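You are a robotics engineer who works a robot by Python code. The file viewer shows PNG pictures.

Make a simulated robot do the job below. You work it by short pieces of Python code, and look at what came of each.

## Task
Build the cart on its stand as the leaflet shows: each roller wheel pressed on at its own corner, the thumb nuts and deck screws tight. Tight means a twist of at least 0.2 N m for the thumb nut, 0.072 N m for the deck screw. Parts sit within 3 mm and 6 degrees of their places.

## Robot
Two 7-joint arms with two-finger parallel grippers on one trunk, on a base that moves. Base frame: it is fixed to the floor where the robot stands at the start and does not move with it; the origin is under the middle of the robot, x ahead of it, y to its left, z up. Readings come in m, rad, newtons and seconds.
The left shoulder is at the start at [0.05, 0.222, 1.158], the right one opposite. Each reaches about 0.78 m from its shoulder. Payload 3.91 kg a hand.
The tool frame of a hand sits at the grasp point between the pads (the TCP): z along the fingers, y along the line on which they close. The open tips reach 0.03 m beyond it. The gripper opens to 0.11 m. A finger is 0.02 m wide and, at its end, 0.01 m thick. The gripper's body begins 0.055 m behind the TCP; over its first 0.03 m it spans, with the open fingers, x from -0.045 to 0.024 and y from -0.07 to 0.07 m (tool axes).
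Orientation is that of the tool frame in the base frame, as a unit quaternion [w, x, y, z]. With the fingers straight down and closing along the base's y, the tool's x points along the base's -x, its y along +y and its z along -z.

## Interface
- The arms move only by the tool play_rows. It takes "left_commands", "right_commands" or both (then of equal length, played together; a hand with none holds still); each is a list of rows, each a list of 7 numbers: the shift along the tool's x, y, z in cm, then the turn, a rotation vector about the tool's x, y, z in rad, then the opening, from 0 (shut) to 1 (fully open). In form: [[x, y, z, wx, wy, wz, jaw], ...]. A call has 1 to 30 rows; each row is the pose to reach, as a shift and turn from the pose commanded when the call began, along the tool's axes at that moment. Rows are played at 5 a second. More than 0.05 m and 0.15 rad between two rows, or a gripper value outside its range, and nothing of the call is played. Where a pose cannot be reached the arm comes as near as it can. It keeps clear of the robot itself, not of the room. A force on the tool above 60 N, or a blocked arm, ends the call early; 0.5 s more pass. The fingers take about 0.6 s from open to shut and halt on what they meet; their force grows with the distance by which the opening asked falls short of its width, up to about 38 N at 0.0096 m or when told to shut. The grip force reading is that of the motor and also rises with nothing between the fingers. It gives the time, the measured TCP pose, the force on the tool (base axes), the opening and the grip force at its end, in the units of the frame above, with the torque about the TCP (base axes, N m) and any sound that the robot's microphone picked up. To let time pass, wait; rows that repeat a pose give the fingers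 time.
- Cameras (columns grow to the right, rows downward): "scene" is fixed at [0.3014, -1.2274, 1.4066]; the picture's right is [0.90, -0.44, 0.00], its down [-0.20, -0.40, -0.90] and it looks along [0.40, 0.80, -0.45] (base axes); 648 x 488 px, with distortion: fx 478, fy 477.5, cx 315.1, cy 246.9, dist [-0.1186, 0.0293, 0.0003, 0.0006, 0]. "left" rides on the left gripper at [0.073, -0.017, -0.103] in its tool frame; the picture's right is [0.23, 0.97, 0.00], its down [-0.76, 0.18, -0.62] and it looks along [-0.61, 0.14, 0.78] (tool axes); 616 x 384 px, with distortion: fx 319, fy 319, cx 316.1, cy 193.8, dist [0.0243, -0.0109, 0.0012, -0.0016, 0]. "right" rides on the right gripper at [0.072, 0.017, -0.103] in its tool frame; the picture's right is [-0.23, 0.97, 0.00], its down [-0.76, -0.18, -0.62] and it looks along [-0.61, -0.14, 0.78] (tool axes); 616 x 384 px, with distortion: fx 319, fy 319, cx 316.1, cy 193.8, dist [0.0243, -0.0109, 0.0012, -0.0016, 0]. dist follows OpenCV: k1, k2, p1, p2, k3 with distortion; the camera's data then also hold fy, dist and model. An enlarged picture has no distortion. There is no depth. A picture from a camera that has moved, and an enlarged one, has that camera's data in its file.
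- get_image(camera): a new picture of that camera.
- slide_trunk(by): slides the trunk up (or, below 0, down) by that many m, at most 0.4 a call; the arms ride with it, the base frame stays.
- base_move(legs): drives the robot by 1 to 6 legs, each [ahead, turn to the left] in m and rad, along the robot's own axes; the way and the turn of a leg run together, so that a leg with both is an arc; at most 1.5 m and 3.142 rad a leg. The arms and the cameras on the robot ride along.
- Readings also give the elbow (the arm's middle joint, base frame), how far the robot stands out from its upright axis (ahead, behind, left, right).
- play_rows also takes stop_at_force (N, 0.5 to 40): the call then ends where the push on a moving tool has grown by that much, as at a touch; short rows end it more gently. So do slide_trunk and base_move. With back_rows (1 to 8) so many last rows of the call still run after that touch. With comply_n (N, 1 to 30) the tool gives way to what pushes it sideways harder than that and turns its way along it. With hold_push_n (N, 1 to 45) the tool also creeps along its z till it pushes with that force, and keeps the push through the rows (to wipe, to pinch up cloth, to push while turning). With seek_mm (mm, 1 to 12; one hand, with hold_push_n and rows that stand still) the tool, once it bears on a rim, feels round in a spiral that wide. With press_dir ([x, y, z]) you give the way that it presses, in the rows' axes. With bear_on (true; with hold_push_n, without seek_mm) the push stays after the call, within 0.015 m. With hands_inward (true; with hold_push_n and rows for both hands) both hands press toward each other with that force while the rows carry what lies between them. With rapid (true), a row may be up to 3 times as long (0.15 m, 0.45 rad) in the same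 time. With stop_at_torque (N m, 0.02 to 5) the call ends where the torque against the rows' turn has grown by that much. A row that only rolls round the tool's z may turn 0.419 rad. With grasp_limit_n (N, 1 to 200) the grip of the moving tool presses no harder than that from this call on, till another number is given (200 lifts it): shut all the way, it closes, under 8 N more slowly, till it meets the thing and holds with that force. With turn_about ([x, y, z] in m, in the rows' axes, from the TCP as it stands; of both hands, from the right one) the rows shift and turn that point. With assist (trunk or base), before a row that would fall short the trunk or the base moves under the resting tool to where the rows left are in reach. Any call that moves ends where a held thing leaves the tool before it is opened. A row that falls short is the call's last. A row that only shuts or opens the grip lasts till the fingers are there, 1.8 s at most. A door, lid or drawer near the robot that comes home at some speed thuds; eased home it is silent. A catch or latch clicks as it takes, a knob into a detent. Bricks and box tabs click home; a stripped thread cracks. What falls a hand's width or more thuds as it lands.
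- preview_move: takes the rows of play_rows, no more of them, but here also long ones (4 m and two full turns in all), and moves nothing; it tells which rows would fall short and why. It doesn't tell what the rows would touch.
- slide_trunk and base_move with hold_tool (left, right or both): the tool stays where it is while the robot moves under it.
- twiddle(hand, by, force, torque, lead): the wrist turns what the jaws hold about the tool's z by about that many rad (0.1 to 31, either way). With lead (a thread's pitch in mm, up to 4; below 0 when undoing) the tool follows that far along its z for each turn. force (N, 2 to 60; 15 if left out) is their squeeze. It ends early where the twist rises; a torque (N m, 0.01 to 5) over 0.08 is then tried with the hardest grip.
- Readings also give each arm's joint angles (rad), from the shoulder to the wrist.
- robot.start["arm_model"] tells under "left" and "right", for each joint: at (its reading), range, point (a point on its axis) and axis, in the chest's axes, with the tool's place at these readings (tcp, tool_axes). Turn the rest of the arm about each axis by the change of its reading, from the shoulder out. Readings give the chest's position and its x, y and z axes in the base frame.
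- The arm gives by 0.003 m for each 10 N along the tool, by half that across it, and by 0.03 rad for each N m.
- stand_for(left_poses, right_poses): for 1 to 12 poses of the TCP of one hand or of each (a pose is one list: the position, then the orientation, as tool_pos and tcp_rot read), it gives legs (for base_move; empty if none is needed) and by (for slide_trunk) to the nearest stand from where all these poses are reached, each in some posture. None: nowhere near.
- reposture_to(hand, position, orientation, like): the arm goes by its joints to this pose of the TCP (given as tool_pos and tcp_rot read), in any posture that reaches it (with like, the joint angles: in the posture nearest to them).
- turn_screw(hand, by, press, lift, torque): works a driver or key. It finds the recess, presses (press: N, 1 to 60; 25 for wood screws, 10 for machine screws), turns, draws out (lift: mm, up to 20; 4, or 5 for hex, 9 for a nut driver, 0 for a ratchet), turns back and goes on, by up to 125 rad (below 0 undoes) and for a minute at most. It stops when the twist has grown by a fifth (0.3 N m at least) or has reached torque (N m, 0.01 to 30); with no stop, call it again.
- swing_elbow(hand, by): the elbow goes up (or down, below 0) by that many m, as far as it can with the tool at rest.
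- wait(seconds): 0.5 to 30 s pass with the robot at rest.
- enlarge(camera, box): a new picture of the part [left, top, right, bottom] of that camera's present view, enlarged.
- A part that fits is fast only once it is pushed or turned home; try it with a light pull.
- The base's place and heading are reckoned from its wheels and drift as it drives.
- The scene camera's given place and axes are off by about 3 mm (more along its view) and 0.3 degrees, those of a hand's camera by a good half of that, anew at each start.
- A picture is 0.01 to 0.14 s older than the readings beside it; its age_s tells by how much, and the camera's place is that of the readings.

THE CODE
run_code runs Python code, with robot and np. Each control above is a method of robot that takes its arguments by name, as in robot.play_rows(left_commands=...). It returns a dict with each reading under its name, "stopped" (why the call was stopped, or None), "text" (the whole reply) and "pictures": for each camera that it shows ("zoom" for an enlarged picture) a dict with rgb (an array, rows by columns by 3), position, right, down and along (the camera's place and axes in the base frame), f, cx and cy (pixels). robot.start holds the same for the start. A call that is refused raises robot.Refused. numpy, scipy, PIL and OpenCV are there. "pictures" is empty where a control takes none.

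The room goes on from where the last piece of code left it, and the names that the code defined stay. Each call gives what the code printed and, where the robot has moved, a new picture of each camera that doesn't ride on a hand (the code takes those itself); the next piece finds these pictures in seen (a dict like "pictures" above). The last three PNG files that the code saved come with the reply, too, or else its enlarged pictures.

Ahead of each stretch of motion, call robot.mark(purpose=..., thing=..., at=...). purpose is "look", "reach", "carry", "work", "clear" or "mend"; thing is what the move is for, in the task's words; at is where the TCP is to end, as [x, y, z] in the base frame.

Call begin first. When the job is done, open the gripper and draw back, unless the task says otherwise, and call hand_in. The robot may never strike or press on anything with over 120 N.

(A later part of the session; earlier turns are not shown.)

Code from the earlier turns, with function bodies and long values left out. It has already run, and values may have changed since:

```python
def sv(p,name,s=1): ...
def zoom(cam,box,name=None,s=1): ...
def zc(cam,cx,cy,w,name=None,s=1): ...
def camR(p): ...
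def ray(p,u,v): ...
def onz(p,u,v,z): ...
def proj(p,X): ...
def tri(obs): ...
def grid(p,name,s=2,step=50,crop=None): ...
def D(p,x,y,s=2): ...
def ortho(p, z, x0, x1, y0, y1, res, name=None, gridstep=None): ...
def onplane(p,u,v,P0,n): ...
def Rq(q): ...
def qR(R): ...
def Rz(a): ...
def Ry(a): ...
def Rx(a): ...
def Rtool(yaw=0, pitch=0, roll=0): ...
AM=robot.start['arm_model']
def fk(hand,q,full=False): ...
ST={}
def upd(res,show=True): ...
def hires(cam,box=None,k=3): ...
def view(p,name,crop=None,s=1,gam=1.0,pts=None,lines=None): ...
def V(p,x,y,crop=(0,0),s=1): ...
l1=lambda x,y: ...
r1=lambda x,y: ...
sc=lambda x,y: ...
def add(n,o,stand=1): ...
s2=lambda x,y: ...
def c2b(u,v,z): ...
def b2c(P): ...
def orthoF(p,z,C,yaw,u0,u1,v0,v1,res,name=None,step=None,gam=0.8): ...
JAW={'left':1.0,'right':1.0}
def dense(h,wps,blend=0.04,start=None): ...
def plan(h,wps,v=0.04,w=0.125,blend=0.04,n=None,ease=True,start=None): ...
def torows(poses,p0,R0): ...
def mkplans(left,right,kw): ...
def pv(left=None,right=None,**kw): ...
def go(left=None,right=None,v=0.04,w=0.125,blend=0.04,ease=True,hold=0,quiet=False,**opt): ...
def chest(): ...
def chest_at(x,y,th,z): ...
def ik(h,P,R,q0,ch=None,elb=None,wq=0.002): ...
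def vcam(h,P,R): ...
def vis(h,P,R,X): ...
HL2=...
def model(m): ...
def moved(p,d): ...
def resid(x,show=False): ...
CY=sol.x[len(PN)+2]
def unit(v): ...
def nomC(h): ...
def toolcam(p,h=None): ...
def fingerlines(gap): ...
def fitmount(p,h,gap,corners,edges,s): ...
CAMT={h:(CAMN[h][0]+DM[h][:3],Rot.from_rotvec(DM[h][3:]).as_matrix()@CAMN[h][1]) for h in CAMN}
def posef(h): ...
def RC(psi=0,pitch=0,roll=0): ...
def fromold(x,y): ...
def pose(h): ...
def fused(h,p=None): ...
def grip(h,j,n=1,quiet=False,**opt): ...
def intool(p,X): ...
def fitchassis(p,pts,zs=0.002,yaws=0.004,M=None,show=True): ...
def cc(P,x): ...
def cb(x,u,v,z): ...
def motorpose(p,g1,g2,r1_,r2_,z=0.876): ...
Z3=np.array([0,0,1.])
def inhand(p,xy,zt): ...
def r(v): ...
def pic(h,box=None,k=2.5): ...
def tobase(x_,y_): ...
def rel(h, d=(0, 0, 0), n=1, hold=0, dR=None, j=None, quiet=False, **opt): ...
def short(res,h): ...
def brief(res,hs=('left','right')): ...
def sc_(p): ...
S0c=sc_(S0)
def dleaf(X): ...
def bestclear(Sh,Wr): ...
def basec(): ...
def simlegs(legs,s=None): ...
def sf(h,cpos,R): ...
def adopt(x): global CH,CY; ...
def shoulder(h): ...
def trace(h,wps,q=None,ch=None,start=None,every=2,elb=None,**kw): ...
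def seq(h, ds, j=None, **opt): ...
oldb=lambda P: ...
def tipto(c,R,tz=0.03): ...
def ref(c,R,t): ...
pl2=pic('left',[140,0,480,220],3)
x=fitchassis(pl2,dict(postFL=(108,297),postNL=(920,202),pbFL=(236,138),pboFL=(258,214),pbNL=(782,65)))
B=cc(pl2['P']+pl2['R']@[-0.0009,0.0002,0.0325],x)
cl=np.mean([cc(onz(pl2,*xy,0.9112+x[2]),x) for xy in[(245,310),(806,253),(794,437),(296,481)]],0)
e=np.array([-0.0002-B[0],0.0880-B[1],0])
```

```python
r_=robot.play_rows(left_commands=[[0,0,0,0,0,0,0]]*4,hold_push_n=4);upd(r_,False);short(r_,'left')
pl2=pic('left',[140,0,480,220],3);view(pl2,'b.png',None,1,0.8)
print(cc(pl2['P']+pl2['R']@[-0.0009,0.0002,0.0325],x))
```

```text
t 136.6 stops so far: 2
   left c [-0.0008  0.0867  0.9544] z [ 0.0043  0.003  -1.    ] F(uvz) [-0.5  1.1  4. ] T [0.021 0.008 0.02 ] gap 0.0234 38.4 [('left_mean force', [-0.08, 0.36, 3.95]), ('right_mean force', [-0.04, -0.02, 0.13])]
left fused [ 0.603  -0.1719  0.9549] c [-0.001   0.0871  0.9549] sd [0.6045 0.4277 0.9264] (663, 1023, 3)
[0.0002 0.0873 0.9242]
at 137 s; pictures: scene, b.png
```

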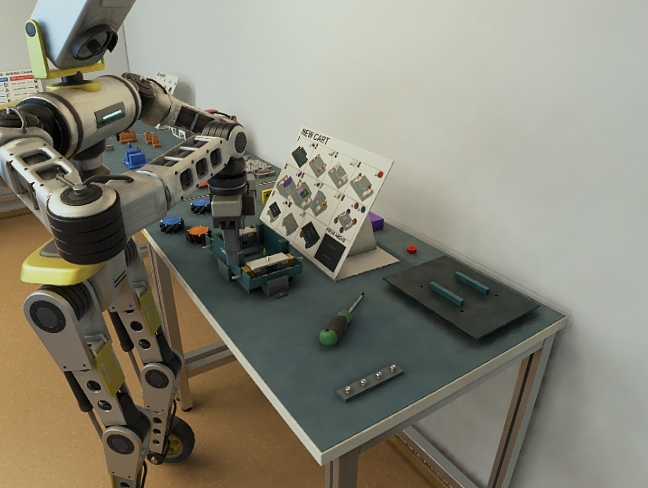

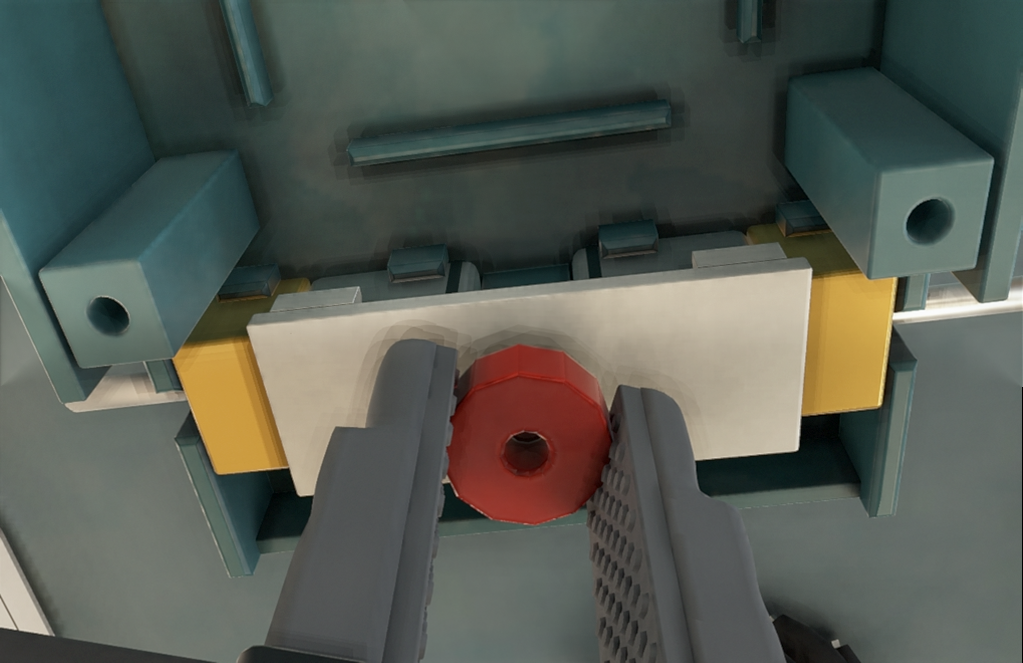

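```python
x=fitchassis(pl2,dict(postFL=(108,315),postNL=(930,220),pbFL=(238,151),pboFL=(260,227),pbNL=(789,79)))
B=cc(pl2['P']+pl2['R']@[-0.0009,0.0002,0.0325],x);cl=np.mean([cc(onz(pl2,*xy,0.9112+x[2]),x) for xy in[(247,325),(812,268),(799,451),(299,496)]],0);print(B,cl)
zz=pic('left',[270,105,370,180],6);view(zz,'a.png',None,1.5,0.6,pts=[cb(x,0,0.088,0.9232)],lines=[[cb(x,0.003*np.cos(a),0.088+0.003*np.sin(a),0.9222) for a in np.linspace(0,6.3,30)]])
```

```text
chassis offset (u,v,z) mm [-0.9834  1.1699 -1.4567] yaw 0.0042 res [ 1.6  0.9 -1.2  0.8 -1.4 -0.8 -1.3 -0.8  2.2 -0.6 -0.7  1. ]
[0.0006 0.0869 0.9239] [-0.0003  0.0886  0.9112]
left fused [ 0.603  -0.1719  0.9549] c [-0.001   0.0871  0.9549] sd [0.6045 0.4277 0.9264] (452, 616, 3)
at 137 s; pictures: a.png
```

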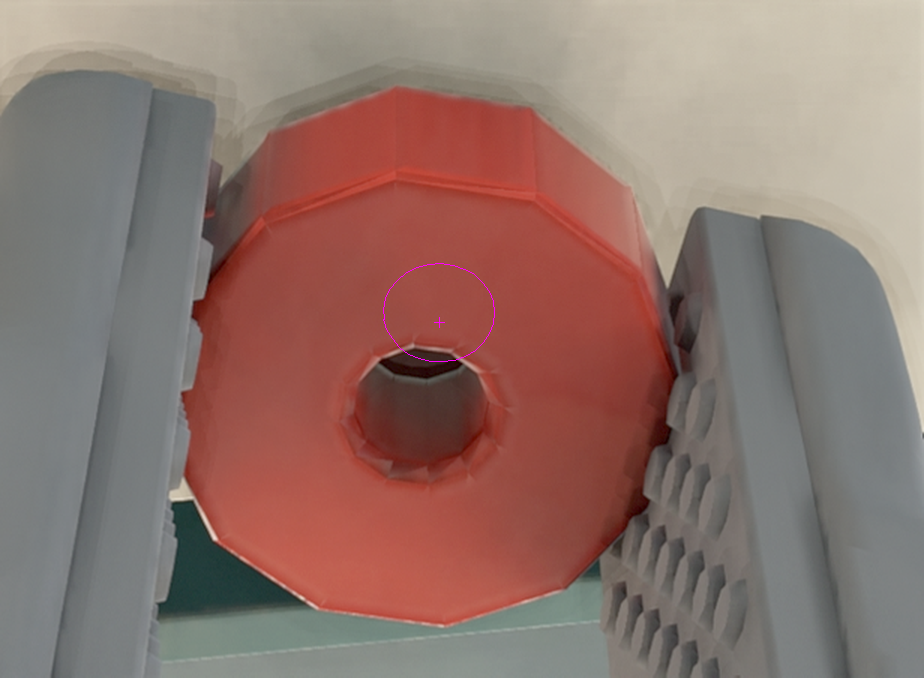

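```python
e=np.array([-0.0007,0.0012,0])
r_=seq('left',[e*0.5,e,e,e,e],hold_push_n=4)
pl2=pic('left',[140,0,480,220],3);view(pl2,'b.png',None,1,0.8)
print(cc(pl2['P']+pl2['R']@[-0.0009,0.0002,0.0325],x))
```

```text
t 137.9 stops so far: 2
   left c [-0.0005  0.0881  0.9516] z [ 0.0045  0.0053 -1.    ] F(uvz) [0.7 1.7 1. ] T [ 0.074 -0.058 -0.01 ] gap 0.0234 37.7 [('left_mean force', [0.07, -0.31, 1.65]), ('right_mean force', [0.05, 0.07, -0.12])]
left fused [ 0.6029 -0.1705  0.9525] c [-0.001   0.0884  0.9525] sd [0.747  0.3425 1.3786] (663, 1023, 3)
[0.0006 0.0883 0.9215]
at 138 s; pictures: scene, b.png
```

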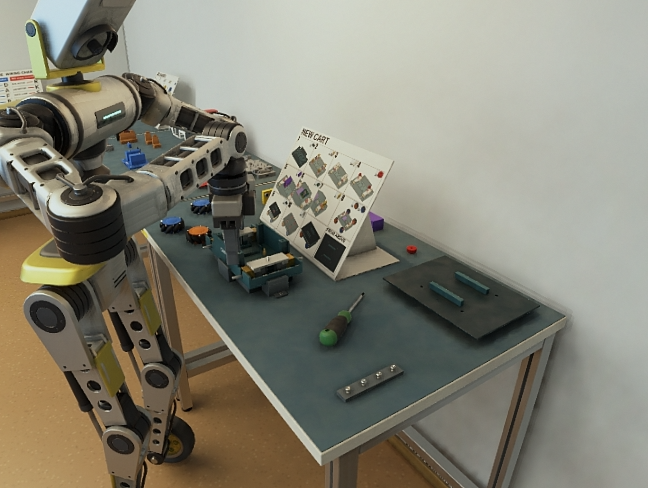

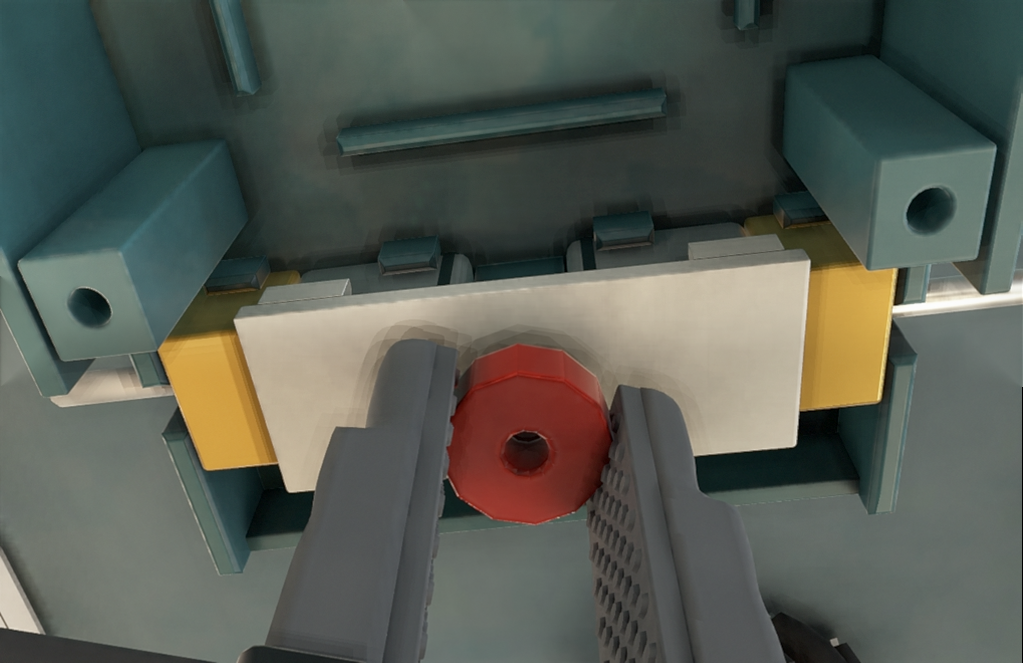

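```python
rows=[[0,0,0,0,0,0,0]]*2+[[0,0,0,0,0,float(a),0] for a in np.linspace(0.3,2.7,8)]
r_=robot.play_rows(left_commands=rows,hold_push_n=4,turn_about=[-0.0007,0,0.03]);upd(r_,False);brief(r_,['left'])
pl2=pic('left',[140,0,480,220],3);view(pl2,'b.png',None,1,0.8)
print(cc(pl2['P']+pl2['R']@[-0.0009,0.0002,0.0325],x))
```

```text
t 140.3 stops so far: 2
   left c [-0.0015  0.0877  0.9477] z [ 0.0006 -0.0015 -1.    ] F(uvz) [-0.2 -3.2  1.2] T [-0.116  0.043  0.01 ] gap 0.0234 37.6 []
      q [1.117, 0.869, -1.485, 2.285, -1.965, 1.56, -2.538] elb [0.1229 0.3458 1.1455]
left fused [ 0.6022 -0.1713  0.9482] c [-0.0018  0.0877  0.9482] sd [0.4203 0.4524 0.6944] (663, 1023, 3)
[-0.0001  0.0856  0.9171]
at 140 s; pictures: scene, b.png
```

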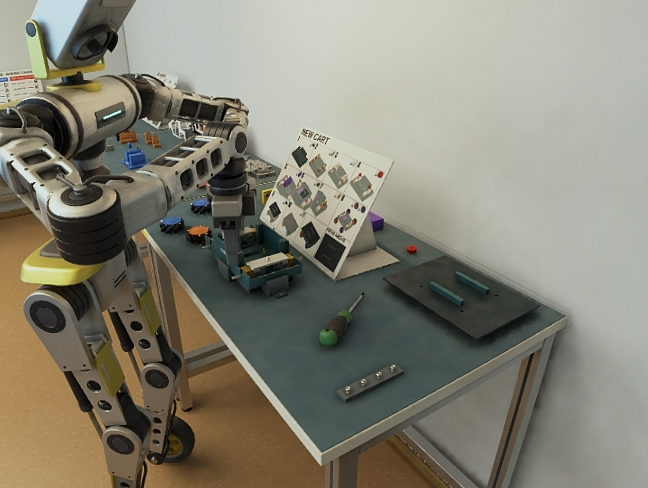

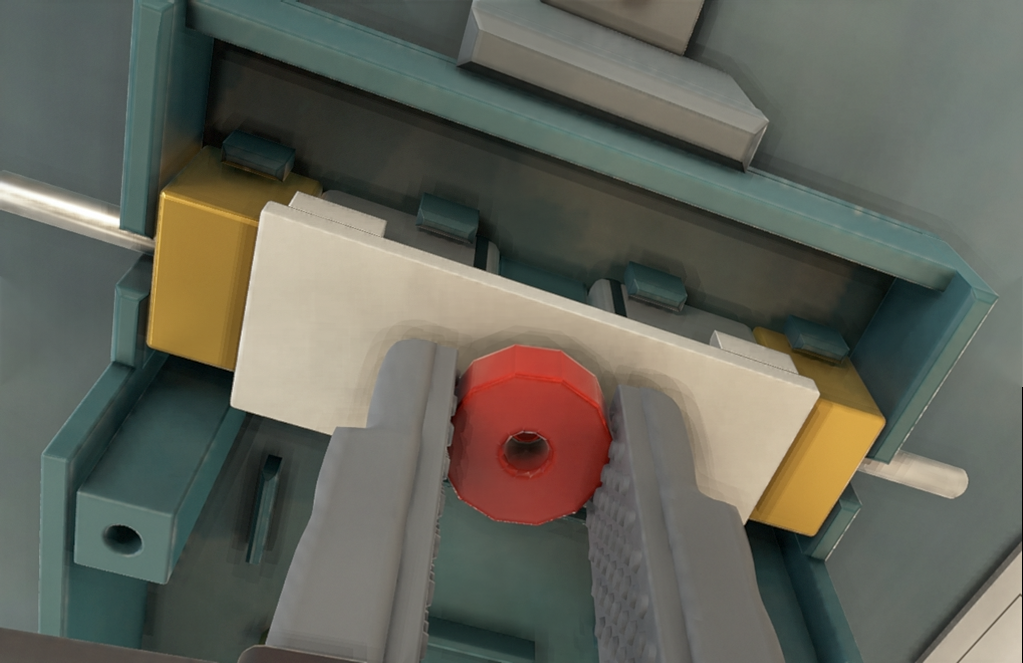

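```python
r_=seq('left',[(0,-0.0005,0)]*5,hold_push_n=4)
print(cc(pose('left')[0]+pose('left')[1]@[0,0,0.0325],x))
```

```text
t 141.5 stops so far: 2
   left c [-0.0015  0.0878  0.9477] z [-0.001  -0.0019 -1.    ] F(uvz) [-1.1 -2.6  5. ] T [-0.082  0.079  0.04 ] gap 0.0234 37.8 [('left_mean force', [-0.55, -2.71, 3.88]), ('right_mean force', [0.1, -0.19, -0.01])]
[-0.0001  0.0866  0.9166]
at 142 s; pictures: scene
```

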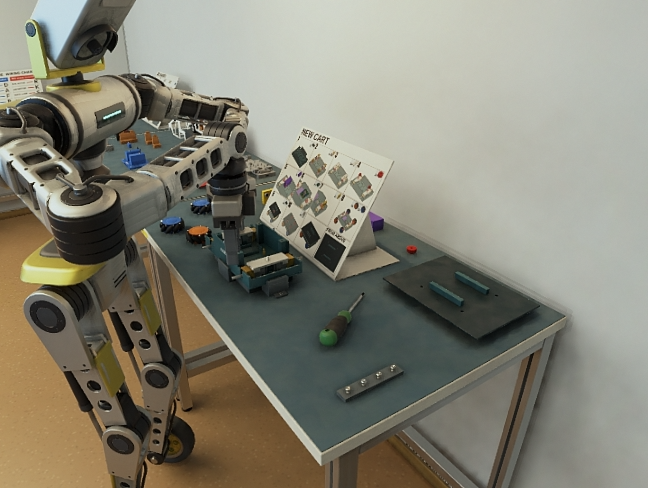

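```python
r_=robot.twiddle(hand='left',by=31,force=15,torque=0.32,lead=1.0);upd(r_,False);brief(r_,['left']);JAW['left']=ST['left_finger_gap']/0.11
pl2=pic('left',[140,0,480,220],3);view(pl2,'b.png',None,1,0.8)
print(cc(pl2['P'],x));zt_=zc('scene',240,238,36,'c.png',1.2)
```

```text
t 204.9 stops so far: 2 | fingers rolled: 19.024 | strokes: 7
   left c [-0.0006  0.0893  0.9448] z [ 0.0066 -0.0136 -0.9999] F(uvz) [ 0.7  0.4 -0.5] T [ 0.01  -0.001  0.01 ] gap 0.0374 0.1 [('left_mean force', [-0.25, 0.0, -0.06]), ('right_mean force', [-0.16, 0.1, 0.0])]
      q [1.114, 0.88, -1.497, 2.29, -1.984, 1.543, -2.724] elb [0.1229 0.3495 1.1485]
left fused [ 0.6031 -0.1696  0.945 ] c [-0.0007  0.0893  0.945 ] sd [0.1899 0.1418 0.466 ] (663, 1023, 3)
[0.0006 0.0881 0.9465]
at 205 s; pictures: scene, b.png, c.png
```

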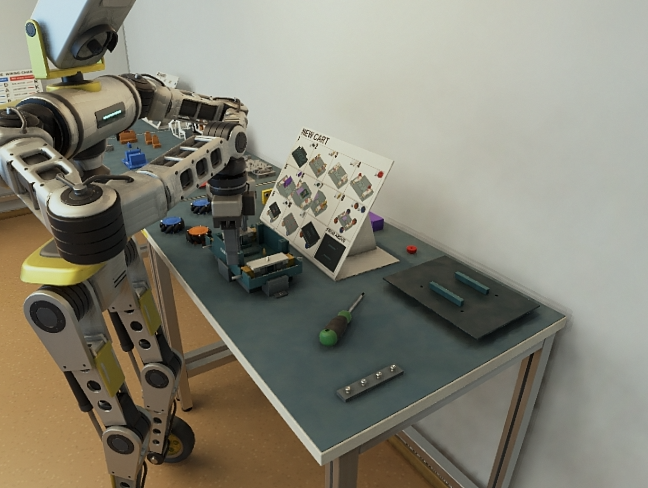

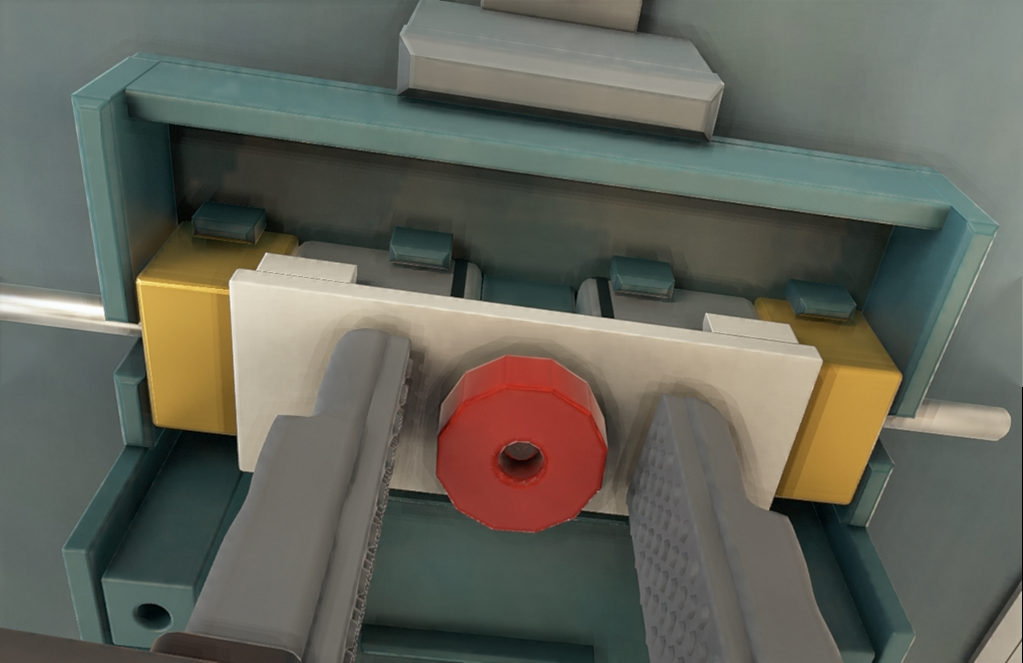

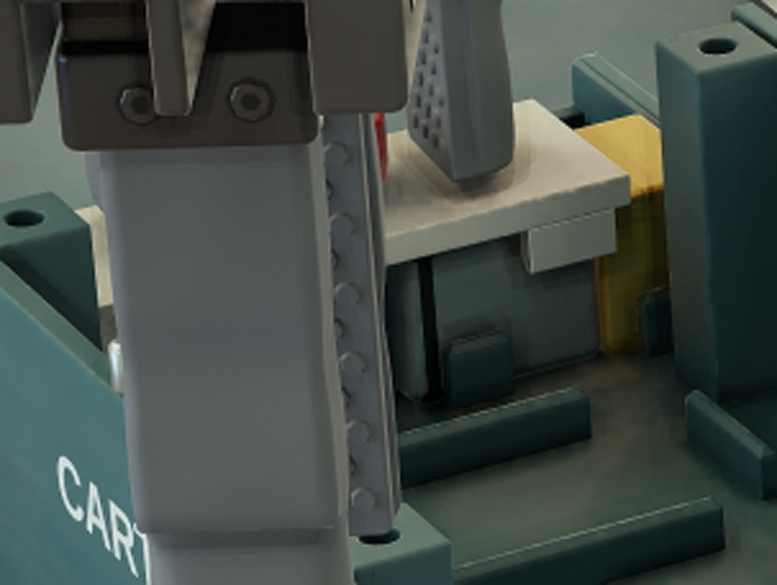

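```python
r_=robot.twiddle(hand='left',by=31,force=15,torque=0.32,lead=1.0);upd(r_,False);brief(r_,['left']);JAW['left']=ST['left_finger_gap']/0.11
pl2=pic('left',[140,0,480,220],3);view(pl2,'b.png',None,1,0.8)
print(cc(pl2['P'],x))
```

```text
t 244.2 stops so far: 2 | fingers rolled: 3.84 | strokes: 5 | stopped: the twist at the wrist rose to the torque asked for
   left c [-0.0017  0.0879  0.9444] z [-0.002  -0.0118 -0.9999] F(uvz) [-0.1 -0.4  0. ] T [-0.009  0.011 -0.01 ] gap 0.0369 0.0 [('left_mean force', [-0.17, -0.04, -0.23]), ('right_mean force', [0.14, -0.15, -0.1])]
      q [0.846, 0.836, -1.206, 2.285, -2.059, 1.707, -0.414] elb [0.1017 0.3592 1.1028]
left fused [ 0.6024 -0.1711  0.9447] c [-0.0015  0.0879  0.9447] sd [0.3071 0.1072 0.7318] (663, 1023, 3)
[-0.0002  0.0867  0.9462]
at 244 s; pictures: scene, b.png
```

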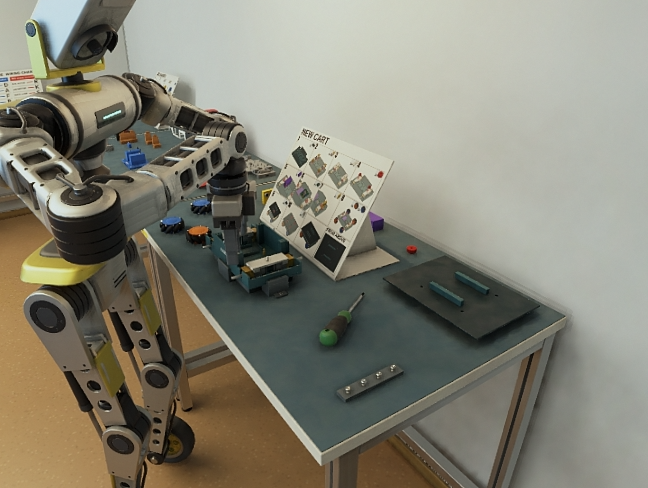

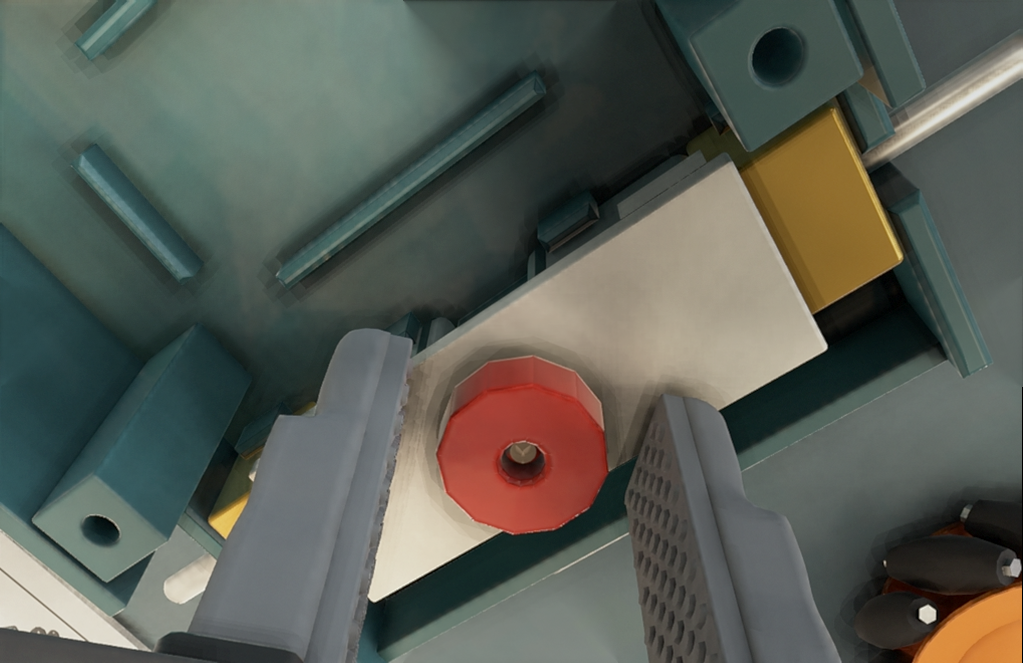

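```python
x=fitchassis(pl2,dict(postFL=(101,529),postNL=(778,56),pbFL=(195,324),pboFL=(252,376)))
def zonaxis(p,xy,uv,x,r=0):
    zs=np.arange(0.86,0.96,0.0001);d=np.array([np.hypot(*(cc(onz(p,*xy,z+x[2]),x)[:2]-uv))-r for z in zs]);i=np.argmin(np.abs(d) + (zs>0.918)*(r>0));return zs[i],d[i]
print('top centre',zonaxis(pl2,(523,460),(0,0.088),x),'bottom vertex',zonaxis(pl2,(531,356),(0,0.088),x,0.013),zonaxis(pl2,(491,360),(0,0.088),x,0.013))
print('clamp',[cc(onz(pl2,*xy,0.9112+x[2]),x) for xy in[(735,160),(828,349),(373,601)]])
```

```text
chassis offset (u,v,z) mm [-0.8251  0.0979 -1.6741] yaw -0.0046 res [-0.4  0.7 -0.3 -0.5  2.5 -0.8 -1.5  0.7 -0.8 -1.1]
top centre (np.float64(0.9259999999999927), np.float64(2.9508447256666886e-05)) bottom vertex (np.float64(0.8615999999999998), np.float64(-2.8773604555457077e-06)) (np.float64(0.8680999999999991), np.float64(1.3608388719726569e-05))
clamp [array([-0.0457,  0.0728,  0.9112]), array([-0.0448,  0.1056,  0.9112]), array([0.0456, 0.1041, 0.9112])]
at 244 s; pictures: none, as the robot has not moved
```

```python
for xy in[(531,356),(491,360),(572,371)]:
    print([(z,round(np.hypot(*(cc(onz(pl2,*xy,z+x[2]),x)[:2]-(0,0.088))),4)) for z in(0.911,0.913,0.915,0.917)])
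print(proj(vcam('right',*pose('right')),[c2b(0,0.088,0.915)]),proj(S0c,[c2b(0,0.088,0.915)]))
uv=proj(vcam('right',*pose('right')),[c2b(0,0.088,0.915)])[0]
zt_=zc('scene',240,236,24,'c.png',1.2)
if uv[0]<610: zt_=zc('right',min(uv[0],580),uv[1],70,'a.png',1.4)
```

```text
[(0.911, np.float64(0.0098)), (0.913, np.float64(0.0107)), (0.915, np.float64(0.0116)), (0.917, np.float64(0.0125))]
[(0.911, np.float64(0.0104)), (0.913, np.float64(0.0112)), (0.915, np.float64(0.012)), (0.917, np.float64(0.0128))]
[(0.911, np.float64(0.0104)), (0.913, np.float64(0.0111)), (0.915, np.float64(0.0117)), (0.917, np.float64(0.0124))]
[[ 899.6105 -114.396 ]] [[235.1966 231.6194]]
at 244 s; pictures: c.png
```

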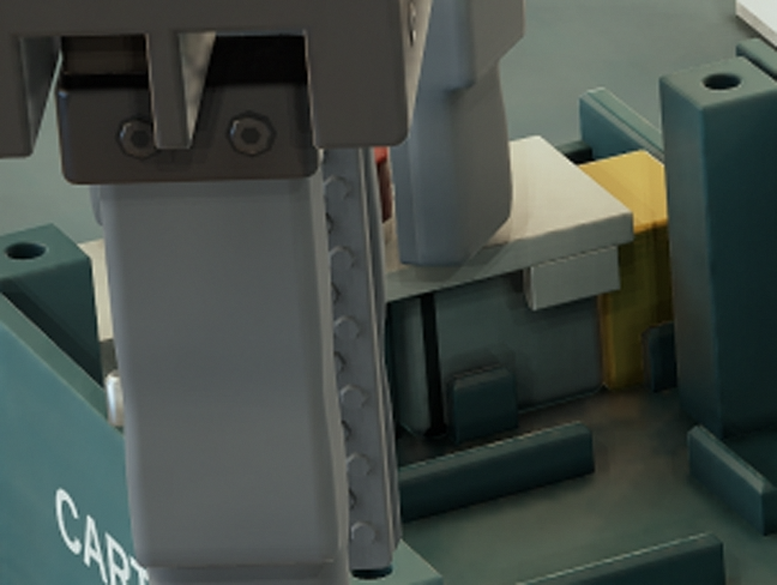

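```python
tc=toolcam(HL2,'left')
print('body corner',[onplane(tc,150,437,np.array([0,0,z]),Z3) for z in(-0.055,)],[onplane(tc,150,437,np.array([xx,0,0]),np.array([1.,0,0])) for xx in(0.024,0.02)])
def drib(X):
    X=np.atleast_2d(X);out=[]
    for v0,du in((0.170,0.009),(-0.081,0)):
        A=np.array([0.320+du,v0,0.852]);B=np.array([0.258+du,v0,1.06]);t=np.clip((X-A)@(B-A)/((B-A)@(B-A)),0,1);out.append(np.linalg.norm(X-(A+t[:,None]*(B-A)),axis=1))
    return np.min(out,0)
def bodypts(P,R): return np.array([b2c(P+R@[a,b,c_]) for a in(-.045,-.02,0,.024) for b in(-.052,0,.052) for c_ in(-.055,-.075,-.095,-.115)])
def trace(h,wps,q=None,ch=None,start=None,every=2,elb=None,**kw):
    q=np.array(ST[h+'_joint angles']) if q is None else q;Pl=plan(h,wps,start=start,**kw)
    for i,(P,R,j) in enumerate(Pl):
        q,e1,e2,pts=ik(h,P,R,q,ch,elb)
        if i%every==0 or i==len(Pl)-1:
            c=np.array([b2c(a) for a in pts]);T=b2c(P);cam=b2c(P+R@(CAMT[h][0]*[1.1,1.1,1.08]));t=np.linspace(0,1,20)[:,None];body=bodypts(P,R)
            print(i,T.round(3),'q',q.round(2),'err %.3f'%(e1+0.2*e2),'elb',c[3].round(2),'leaf: fore %.3f body %.3f cam %.3f rib %.3f lowz %.3f maxu %.3f'%(dleaf(c[3]+t*(c[5]-c[3])).min(),dleaf(body).min(),dleaf(cam)[0],drib(body).min(),body[:,2].min(),max(body[:,0].max(),c[5][0]+0.04)))
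    return q
P,R=pose('left');cp,cR=chest()
for tz in(1.09,):
    ch=(np.array([cp[0],cp[1],tz]),cR)
    st=(P+[0,0,0.06],R)
    q0,_,_,_=ik('left',*st,ST['left_joint angles'],ch)
    RB=RC(np.radians(91.5),-np.radians(66))
    gB=ref((0.3985,0.056,0.867),RB,(0,0,0.03));preB=gB+Rz(CY)@[0,0.06,0.012]
    wl=[(c2b(0.08,0.35,0.99),RC(0.9,-0.35)),(c2b(0.385,0.39,0.95),RC(1.55,-1.0)),(c2b(0.395,0.27,0.915),RB,0.52),(preB,),(gB,)]
    print(b2c(gB));q=trace('left',wl,q=q0,ch=ch,start=st,blend=0.06)
    for el in(0.98,1.03,1.08):
        q2,e1,e2,pts=ik('left',gB,RB,q,ch,el);c=np.array([b2c(a) for a in pts]);print(el,q2.round(2),e1,c[3],dleaf(c[3]+np.linspace(0,1,30)[:,None]*(c[5]-c[3])).min())
```

```text
body corner [array([ 0.0228, -0.0544, -0.055 ])] [array([ 0.024 , -0.0535, -0.0562]), array([ 0.02  , -0.0565, -0.0523])]
[0.3978 0.0834 0.8792]
0 [0.005 0.108 1.004] q [ 1.38  0.86 -0.92  2.33 -1.3   1.98 -0.23] err 0.000 elb [0.14 0.34 1.06] leaf: fore 0.148 body 0.170 cam 0.296 rib 0.205 lowz 1.057 maxu 0.075
2 [0.027 0.181 0.999] q [ 1.22  1.29 -0.73  2.42 -1.19  1.85 -0.5 ] err 0.000 elb [0.09 0.46 1.07] leaf: fore 0.229 body 0.146 cam 0.272 rib 0.166 lowz 1.048 maxu 0.105
4 [0.05  0.254 0.995] q [ 1.06  1.84 -0.73  2.39 -1.04  1.58 -0.99] err 0.000 elb [-0.02  0.56  1.13] leaf: fore 0.237 body 0.122 cam 0.247 rib 0.167 lowz 1.038 maxu 0.135
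6 [0.078 0.325 0.991] q [ 1.11  2.11 -0.98  2.23 -0.95  1.51 -1.4 ] err 0.000 elb [-0.09  0.58  1.16] leaf: fore 0.229 body 0.121 cam 0.216 rib 0.193 lowz 1.028 maxu 0.168
8 [0.144 0.358 0.982] q [ 1.11  2.05 -1.11  1.9  -0.88  1.51 -1.57] err 0.000 elb [-0.07  0.58  1.15] leaf: fore 0.221 body 0.105 cam 0.165 rib 0.185 lowz 1.008 maxu 0.233
10 [0.219 0.368 0.972] q [ 1.11  1.87 -1.16  1.53 -0.79  1.51 -1.63] err 0.000 elb [-0.02  0.56  1.13] leaf: fore 0.228 body 0.106 cam 0.130 rib 0.193 lowz 0.986 maxu 0.302
12 [0.294 0.378 0.962] q [ 1.11  1.64 -1.15  1.09 -0.72  1.59 -1.68] err 0.000 elb [0.03 0.53 1.1 ] leaf: fore 0.258 body 0.148 cam 0.145 rib 0.230 lowz 0.965 maxu 0.367
14 [0.368 0.378 0.949] q [ 1.29  1.24 -1.11  0.33 -0.84  1.8  -1.78] err 0.000 elb [0.1  0.44 1.07] leaf: fore 0.229 body 0.167 cam 0.189 rib 0.244 lowz 0.942 maxu 0.426
16 [0.391 0.312 0.927] q [ 1.32  1.   -1.08  0.04 -0.8   1.78 -1.82] err 0.004 elb [0.13 0.38 1.05] leaf: fore 0.160 body 0.132 cam 0.167 rib 0.185 lowz 0.912 maxu 0.443
18 [0.396 0.237 0.909] q [ 1.28  0.87 -1.04  0.04 -0.75  1.68 -1.8 ] err 0.017 elb [0.13 0.34 1.04] leaf: fore 0.112 body 0.110 cam 0.141 rib 0.114 lowz 0.891 maxu 0.447
20 [0.397 0.162 0.895] q [ 1.28  0.74 -1.04  0.04 -0.75  1.57 -1.77] err 0.022 elb [0.13 0.3  1.03] leaf: fore 0.059 body 0.103 cam 0.141 rib 0.050 lowz 0.876 maxu 0.454
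22 [0.398 0.097 0.882] q [ 1.28  0.62 -1.04  0.04 -0.76  1.44 -1.74] err 0.020 elb [0.13 0.27 1.03] leaf: fore 0.013 body 0.113 cam 0.150 rib 0.019 lowz 0.863 maxu 0.452
23 [0.398 0.083 0.879] q [ 1.28  0.6  -1.04  0.04 -0.76  1.42 -1.74] err 0.018 elb [0.13 0.26 1.03] leaf: fore 0.007 body 0.115 cam 0.152 rib 0.019 lowz 0.860 maxu 0.451
0.98 [ 0.97  0.78 -0.58  0.64 -1.1   1.23 -1.46] 2.1880310103314562e-07 [0.1167 0.3365 0.98  ] 0.04348409858430094
1.03 [ 1.27  0.59 -0.66  0.04 -1.13  1.42 -1.73] 0.009442425061317816 [0.1326 0.266  1.0299] 0.005369578013783205
1.08 [ 1.27  0.58  0.16  0.04 -1.97  1.44 -1.73] 0.009601252891024842 [0.1348 0.2764 1.0364] 0.009982978040168948
at 244 s; pictures: none, as the robot has not moved
```

```python
zp=sc_(zoom('scene',[0,220,240,401]));grid(zp,'a.png',1.6)
zq=sc_(zoom('scene',[100,90,280,226]));grid(zq,'b.png',1.6)
```

```text
at 244 s; pictures: a.png, b.png
```

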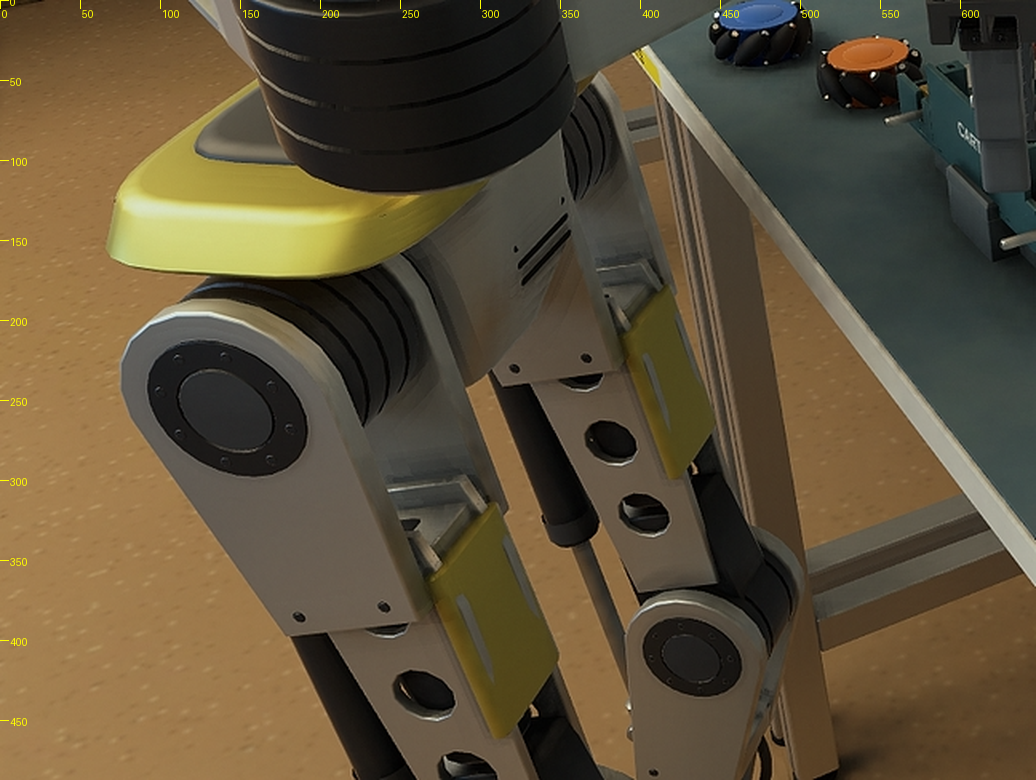

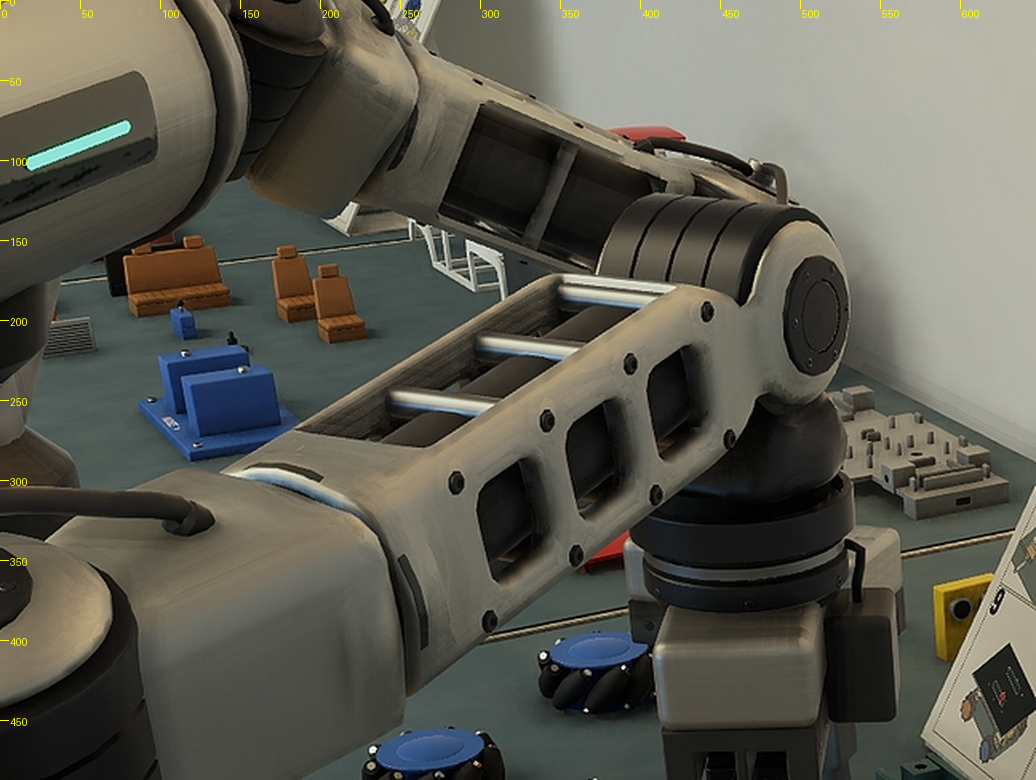

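```python
bx,by,bth=ST['robot x, y, heading'];lf=Rz(bth)@[0,1,0];B0=np.array([bx,by,0])
f=lambda x_,y_,yy:(Rz(-bth)@(onplane(*D(zp,x_,y_,1.6),B0+lf*yy,lf)-B0)).round(3)
print('hip',f(226,409,-.18),'front',f(335,380,-.18),f(375,490,-.18),f(422,610,-.18),'pad',f(437,585,-.17),f(497,735,-.17),'left knee',f(692,657,0.085))
cp,cR=chest();_,_,pts,axs=fk('right',ST['right_joint angles'],True);pts=(cR@pts.T).T+cp;axs=(cR@axs.T).T
W=pts[5];a=unit(pts[4]-pts[5]);n=axs[5]*np.sign(axs[5]@(zq['position']-W));up=np.cross(n,a);up*=np.sign(up[2])
for xy in[(707,311),(730,440),(456,482),(489,621),(690,290),(740,445),(425,455),(480,655),(815,315),(815,222)]:
    X=onplane(*D(zq,*xy,1.6),W+n*0.032,n)-W;print(xy,round(X@a,3),round(X@up,3))
```

```text
hip [-0.014 -0.18   0.866] front [ 0.048 -0.18   0.886] [ 0.052 -0.18   0.821] [ 0.06  -0.18   0.744] pad [ 0.064 -0.17   0.753] [ 0.076 -0.17   0.65 ] left knee [0.054 0.085 0.473]
(707, 311) 0.057 0.022
(730, 440) 0.057 -0.016
(456, 482) 0.171 0.022
(489, 621) 0.171 -0.016
(690, 290) 0.063 0.03
(740, 445) 0.052 -0.02
(425, 455) 0.18 0.033
(480, 655) 0.178 -0.022
(815, 315) 0.004 0.0
(815, 222) -0.003 0.026
at 244 s; pictures: none, as the robot has not moved
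```

```python
AM={h:dict(AM[h]) for h in AM}
for h in AM:
    rg=[list(a) for a in AM[h]['range']];rg[3][0]=0.16;AM[h]['range']=rg
RB=RC(np.radians(92),-np.radians(71))
gB=ref((0.3983,0.061,0.869),RB,(0,0,0.03));print(b2c(gB),'wrist',b2c(gB-RB[:,2]*0.19))
Wp=(c2b(0.345,0.39,0.955),RC(1.7,-0.85))
P,R=pose('left')
w1=[(P+[0,0,0.055],),(c2b(0.08,0.35,0.99),RC(1.1,-0.25)),Wp+(0.52,)]
q1=trace('left',w1,every=4,blend=0.06)
for tz in(1.05,1.02,0.99):
    ch=(np.array([cp[0],cp[1],tz]),cR);print('trunk',tz)
    q0,e1,_,pts=ik('left',*Wp,q1,ch,elb=tz+0.01)
    wl=[(c2b(0.39,0.29,0.925),RB),(gB+Rz(CY)@[0,0.05,0.008],),(gB,)]
    q=trace('left',wl,q=q0,ch=ch,start=Wp,blend=0.06,every=3,elb=(tz+0.95)/2+0.005)
```

```text
[0.3973 0.0893 0.8788] wrist [0.391  0.2689 0.9406]
0 [-0.002  0.088  0.966] q [ 0.89  0.83 -1.17  2.31 -1.99  1.76 -0.39] err 0.000 elb [0.11 0.35 1.11] leaf: fore 0.199 body 0.157 cam 0.284 rib 0.219 lowz 1.021 maxu 0.067
4 [0.038 0.216 0.995] q [ 0.7   1.59 -0.96  2.5  -1.71  1.29 -0.64] err 0.000 elb [0.04 0.52 1.24] leaf: fore 0.259 body 0.137 cam 0.256 rib 0.166 lowz 1.043 maxu 0.114
8 [0.11  0.35  0.986] q [ 0.71  2.07 -1.3   2.14 -1.12  0.84 -1.44] err 0.000 elb [-0.05  0.56  1.33] leaf: fore 0.236 body 0.121 cam 0.184 rib 0.192 lowz 1.023 maxu 0.187
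12 [0.264 0.378 0.966] q [ 0.89  1.71 -1.46  1.35 -0.56  1.02 -1.79] err 0.000 elb [0.01 0.54 1.25] leaf: fore 0.243 body 0.135 cam 0.130 rib 0.223 lowz 0.979 maxu 0.319
15 [0.345 0.39  0.955] q [ 0.91  1.41 -1.48  0.74 -0.29  1.25 -1.89] err 0.000 elb [0.07 0.49 1.2 ] leaf: fore 0.268 body 0.155 cam 0.176 rib 0.239 lowz 0.957 maxu 0.393
trunk 1.05
0 [0.352 0.374 0.95 ] q [ 0.36  1.38  0.1   0.92 -1.1   1.64 -1.31] err 0.000 elb [0.05 0.5  1.01] leaf: fore 0.260 body 0.145 cam 0.172 rib 0.227 lowz 0.948 maxu 0.401
3 [0.388 0.277 0.922] q [ 1.03  1.25 -0.93  0.69 -0.55  1.46 -1.58] err 0.000 elb [0.09 0.45 1.  ] leaf: fore 0.196 body 0.113 cam 0.155 rib 0.153 lowz 0.899 maxu 0.438
6 [0.396 0.167 0.894] q [ 1.23  1.12 -1.35  0.77 -0.33  1.19 -1.63] err 0.000 elb [0.11 0.41 1.  ] leaf: fore 0.122 body 0.106 cam 0.142 rib 0.054 lowz 0.869 maxu 0.446
9 [0.397 0.089 0.879] q [ 1.32  0.97 -1.55  0.74 -0.21  1.06 -1.65] err 0.000 elb [0.13 0.37 1.  ] leaf: fore 0.066 body 0.117 cam 0.153 rib 0.016 lowz 0.854 maxu 0.448
trunk 1.02
0 [0.352 0.374 0.95 ] q [ 0.55  1.41 -0.05  0.9  -1.09  1.67 -1.27] err 0.000 elb [0.06 0.5  0.99] leaf: fore 0.259 body 0.145 cam 0.172 rib 0.227 lowz 0.948 maxu 0.401
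3 [0.388 0.277 0.922] q [ 1.17  1.29 -1.05  0.72 -0.53  1.46 -1.52] err 0.000 elb [0.09 0.46 0.99] leaf: fore 0.198 body 0.113 cam 0.155 rib 0.153 lowz 0.899 maxu 0.438
6 [0.396 0.167 0.894] q [ 1.33  1.15 -1.42  0.82 -0.33  1.19 -1.57] err 0.000 elb [0.11 0.42 0.99] leaf: fore 0.125 body 0.106 cam 0.142 rib 0.054 lowz 0.869 maxu 0.446
9 [0.397 0.089 0.879] q [ 1.4   1.   -1.58  0.8  -0.24  1.05 -1.58] err 0.000 elb [0.13 0.38 0.99] leaf: fore 0.071 body 0.117 cam 0.153 rib 0.016 lowz 0.854 maxu 0.448
trunk 0.99
0 [0.352 0.374 0.95 ] q [ 0.88  1.44 -0.33  0.87 -1.09  1.72 -1.24] err 0.000 elb [0.06 0.5  0.98] leaf: fore 0.257 body 0.145 cam 0.172 rib 0.227 lowz 0.948 maxu 0.401
3 [0.388 0.277 0.922] q [ 1.34  1.31 -1.19  0.73 -0.52  1.47 -1.47] err 0.000 elb [0.09 0.46 0.97] leaf: fore 0.198 body 0.113 cam 0.155 rib 0.153 lowz 0.899 maxu 0.438
6 [0.396 0.167 0.894] q [ 1.45  1.17 -1.5   0.84 -0.33  1.19 -1.51] err 0.000 elb [0.11 0.42 0.97] leaf: fore 0.128 body 0.106 cam 0.142 rib 0.054 lowz 0.869 maxu 0.446
9 [0.397 0.089 0.879] q [ 1.49  1.03 -1.63  0.83 -0.26  1.05 -1.52] err 0.000 elb [0.13 0.38 0.97] leaf: fore 0.075 body 0.117 cam 0.153 rib 0.016 lowz 0.854 maxu 0.448
at 244 s; pictures: none, as the robot has not moved
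```

```python
RB=RC(np.radians(91),-np.radians(70))
gB=ref((0.3983,0.061,0.871),RB,(0,0,0.03))
w1=[(P+[0,0,0.055],),(c2b(0.10,0.35,0.99),RC(1.1,-0.25)),Wp+(0.52,)]
wr=[(c2b(-0.15,-0.2,1.16),)]
r_=pv(left=w1,right=wr,blend=0.06)
if 'short' not in r_['text']:
    robot.mark(purpose='reach',thing='battery',at=gB.tolist())
    go(left=w1,right=wr,blend=0.06)
    res=upd(robot.slide_trunk(by=-0.195,hold_tool='left'),False);brief(res);print(ST['chest position'],basec(),shoulder('left'))
```

```text
16 rows: every row is in reach
t 247.8 stops so far: 2
   left c [0.3461 0.3878 0.9555] z [ 0.0934 -0.7477 -0.6575] F(uvz) [ 0.2  0.4 -0.2] T [ 0.003  0.03  -0.01 ] gap 0.0573 0.1 []
      q [0.904, 1.408, -1.456, 0.745, -0.305, 1.251, -1.878] elb [0.0667 0.4897 1.1965]
t  
   right c [-0.1492 -0.2     1.1605] z [-0.0008 -0.0002 -1.    ] F(uvz) [-0.5  0.9 -0.4] T [ 0.014 -0.052  0.02 ] gap 0.0408 0.1 []
      q [1.728, 0.801, -1.349, 2.035, -1.318, 1.817, -2.035] elb [-0.3881 -0.345   1.278 ]
t 251.4 stops so far: 2
   left c [0.3456 0.3879 0.9569] z [ 0.0957 -0.7457 -0.6594] F(uvz) [-0.1 -0.4  0.6] T [ 0.028 -0.023 -0.01 ] gap 0.0573 0.1 []
      q [1.232, 1.583, -1.082, 0.951, -0.819, 1.529, -1.368] elb [0.0436 0.5186 1.0493]
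t  
   right c [-0.1494 -0.1997  0.9658] z [-0.001   0.0004 -1.    ] F(uvz) [-0.8  0.3  0.3] T [ 0.03  -0.003 -0.01 ] gap 0.0408 0.1 []
      q [1.723, 0.801, -1.349, 2.037, -1.321, 1.815, -2.033] elb [-0.3879 -0.3438  1.0798]
[0.2639, -0.14, 1.0437] [-0.3365  0.1547 -0.6702] [-0.157   0.2983  1.0437]
at 251 s; pictures: scene
```

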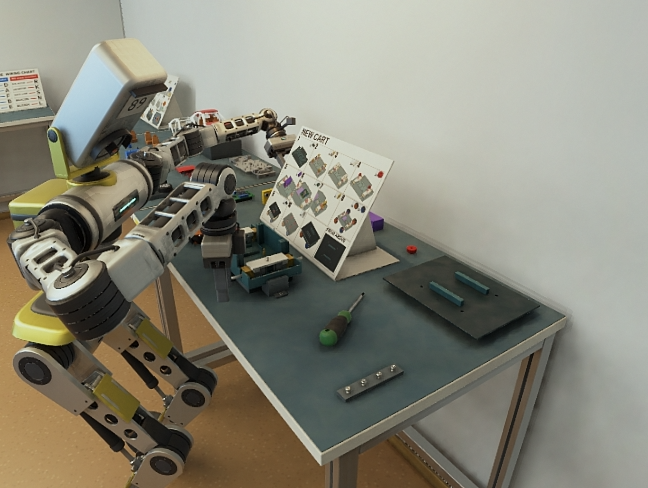

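```python
wl=[(c2b(0.39,0.29,0.928),RB),(gB+Rz(CY)@[0,0.075,0.014],)]
q=trace('left',wl+[(gB,)],every=3,blend=0.05);r_=pv(left=wl+[(gB,)],blend=0.05)
if 'short' not in r_['text']:
    go(left=wl,blend=0.05,v=0.03)
    pl=pic('left',[0,0,616,250],2.2);view(pl,'b.png',None,1,0.75)
```

```text
0 [0.353 0.372 0.952] q [ 1.22  1.54 -1.1   0.92 -0.75  1.51 -1.4 ] err 0.000 elb [0.05 0.51 1.04] leaf: fore 0.262 body 0.144 cam 0.170 rib 0.225 lowz 0.950 maxu 0.402
3 [0.389 0.275 0.924] q [ 1.16  1.26 -1.1   0.68 -0.5   1.47 -1.58] err 0.000 elb [0.1  0.45 1.01] leaf: fore 0.193 body 0.112 cam 0.152 rib 0.152 lowz 0.902 maxu 0.440
6 [0.397 0.166 0.896] q [ 1.15  1.1  -1.12  0.75 -0.52  1.25 -1.54] err 0.000 elb [0.11 0.41 0.99] leaf: fore 0.120 body 0.107 cam 0.142 rib 0.055 lowz 0.873 maxu 0.448
9 [0.398 0.089 0.881] q [ 1.18  0.94 -1.15  0.73 -0.57  1.12 -1.51] err 0.000 elb [0.13 0.37 0.98] leaf: fore 0.066 body 0.117 cam 0.153 rib 0.019 lowz 0.858 maxu 0.449
10 rows: every row is in reach
t 253.8 stops so far: 2
   left c [0.3994 0.1659 0.8949] z [ 0.0146 -0.94   -0.341 ] F(uvz) [-0.2  0.6  0. ] T [-0.042 -0.016  0.   ] gap 0.0573 0.1 []
      q [1.173, 1.079, -1.152, 0.717, -0.504, 1.26, -1.564] elb [0.116  0.4041 0.9903]
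left fused [ 0.9918 -0.0498  0.8946] c [0.3988 0.1661 0.8946] sd [1.0343 0.1493 0.6997] (554, 1354, 3)
at 254 s; pictures: scene, b.png
```

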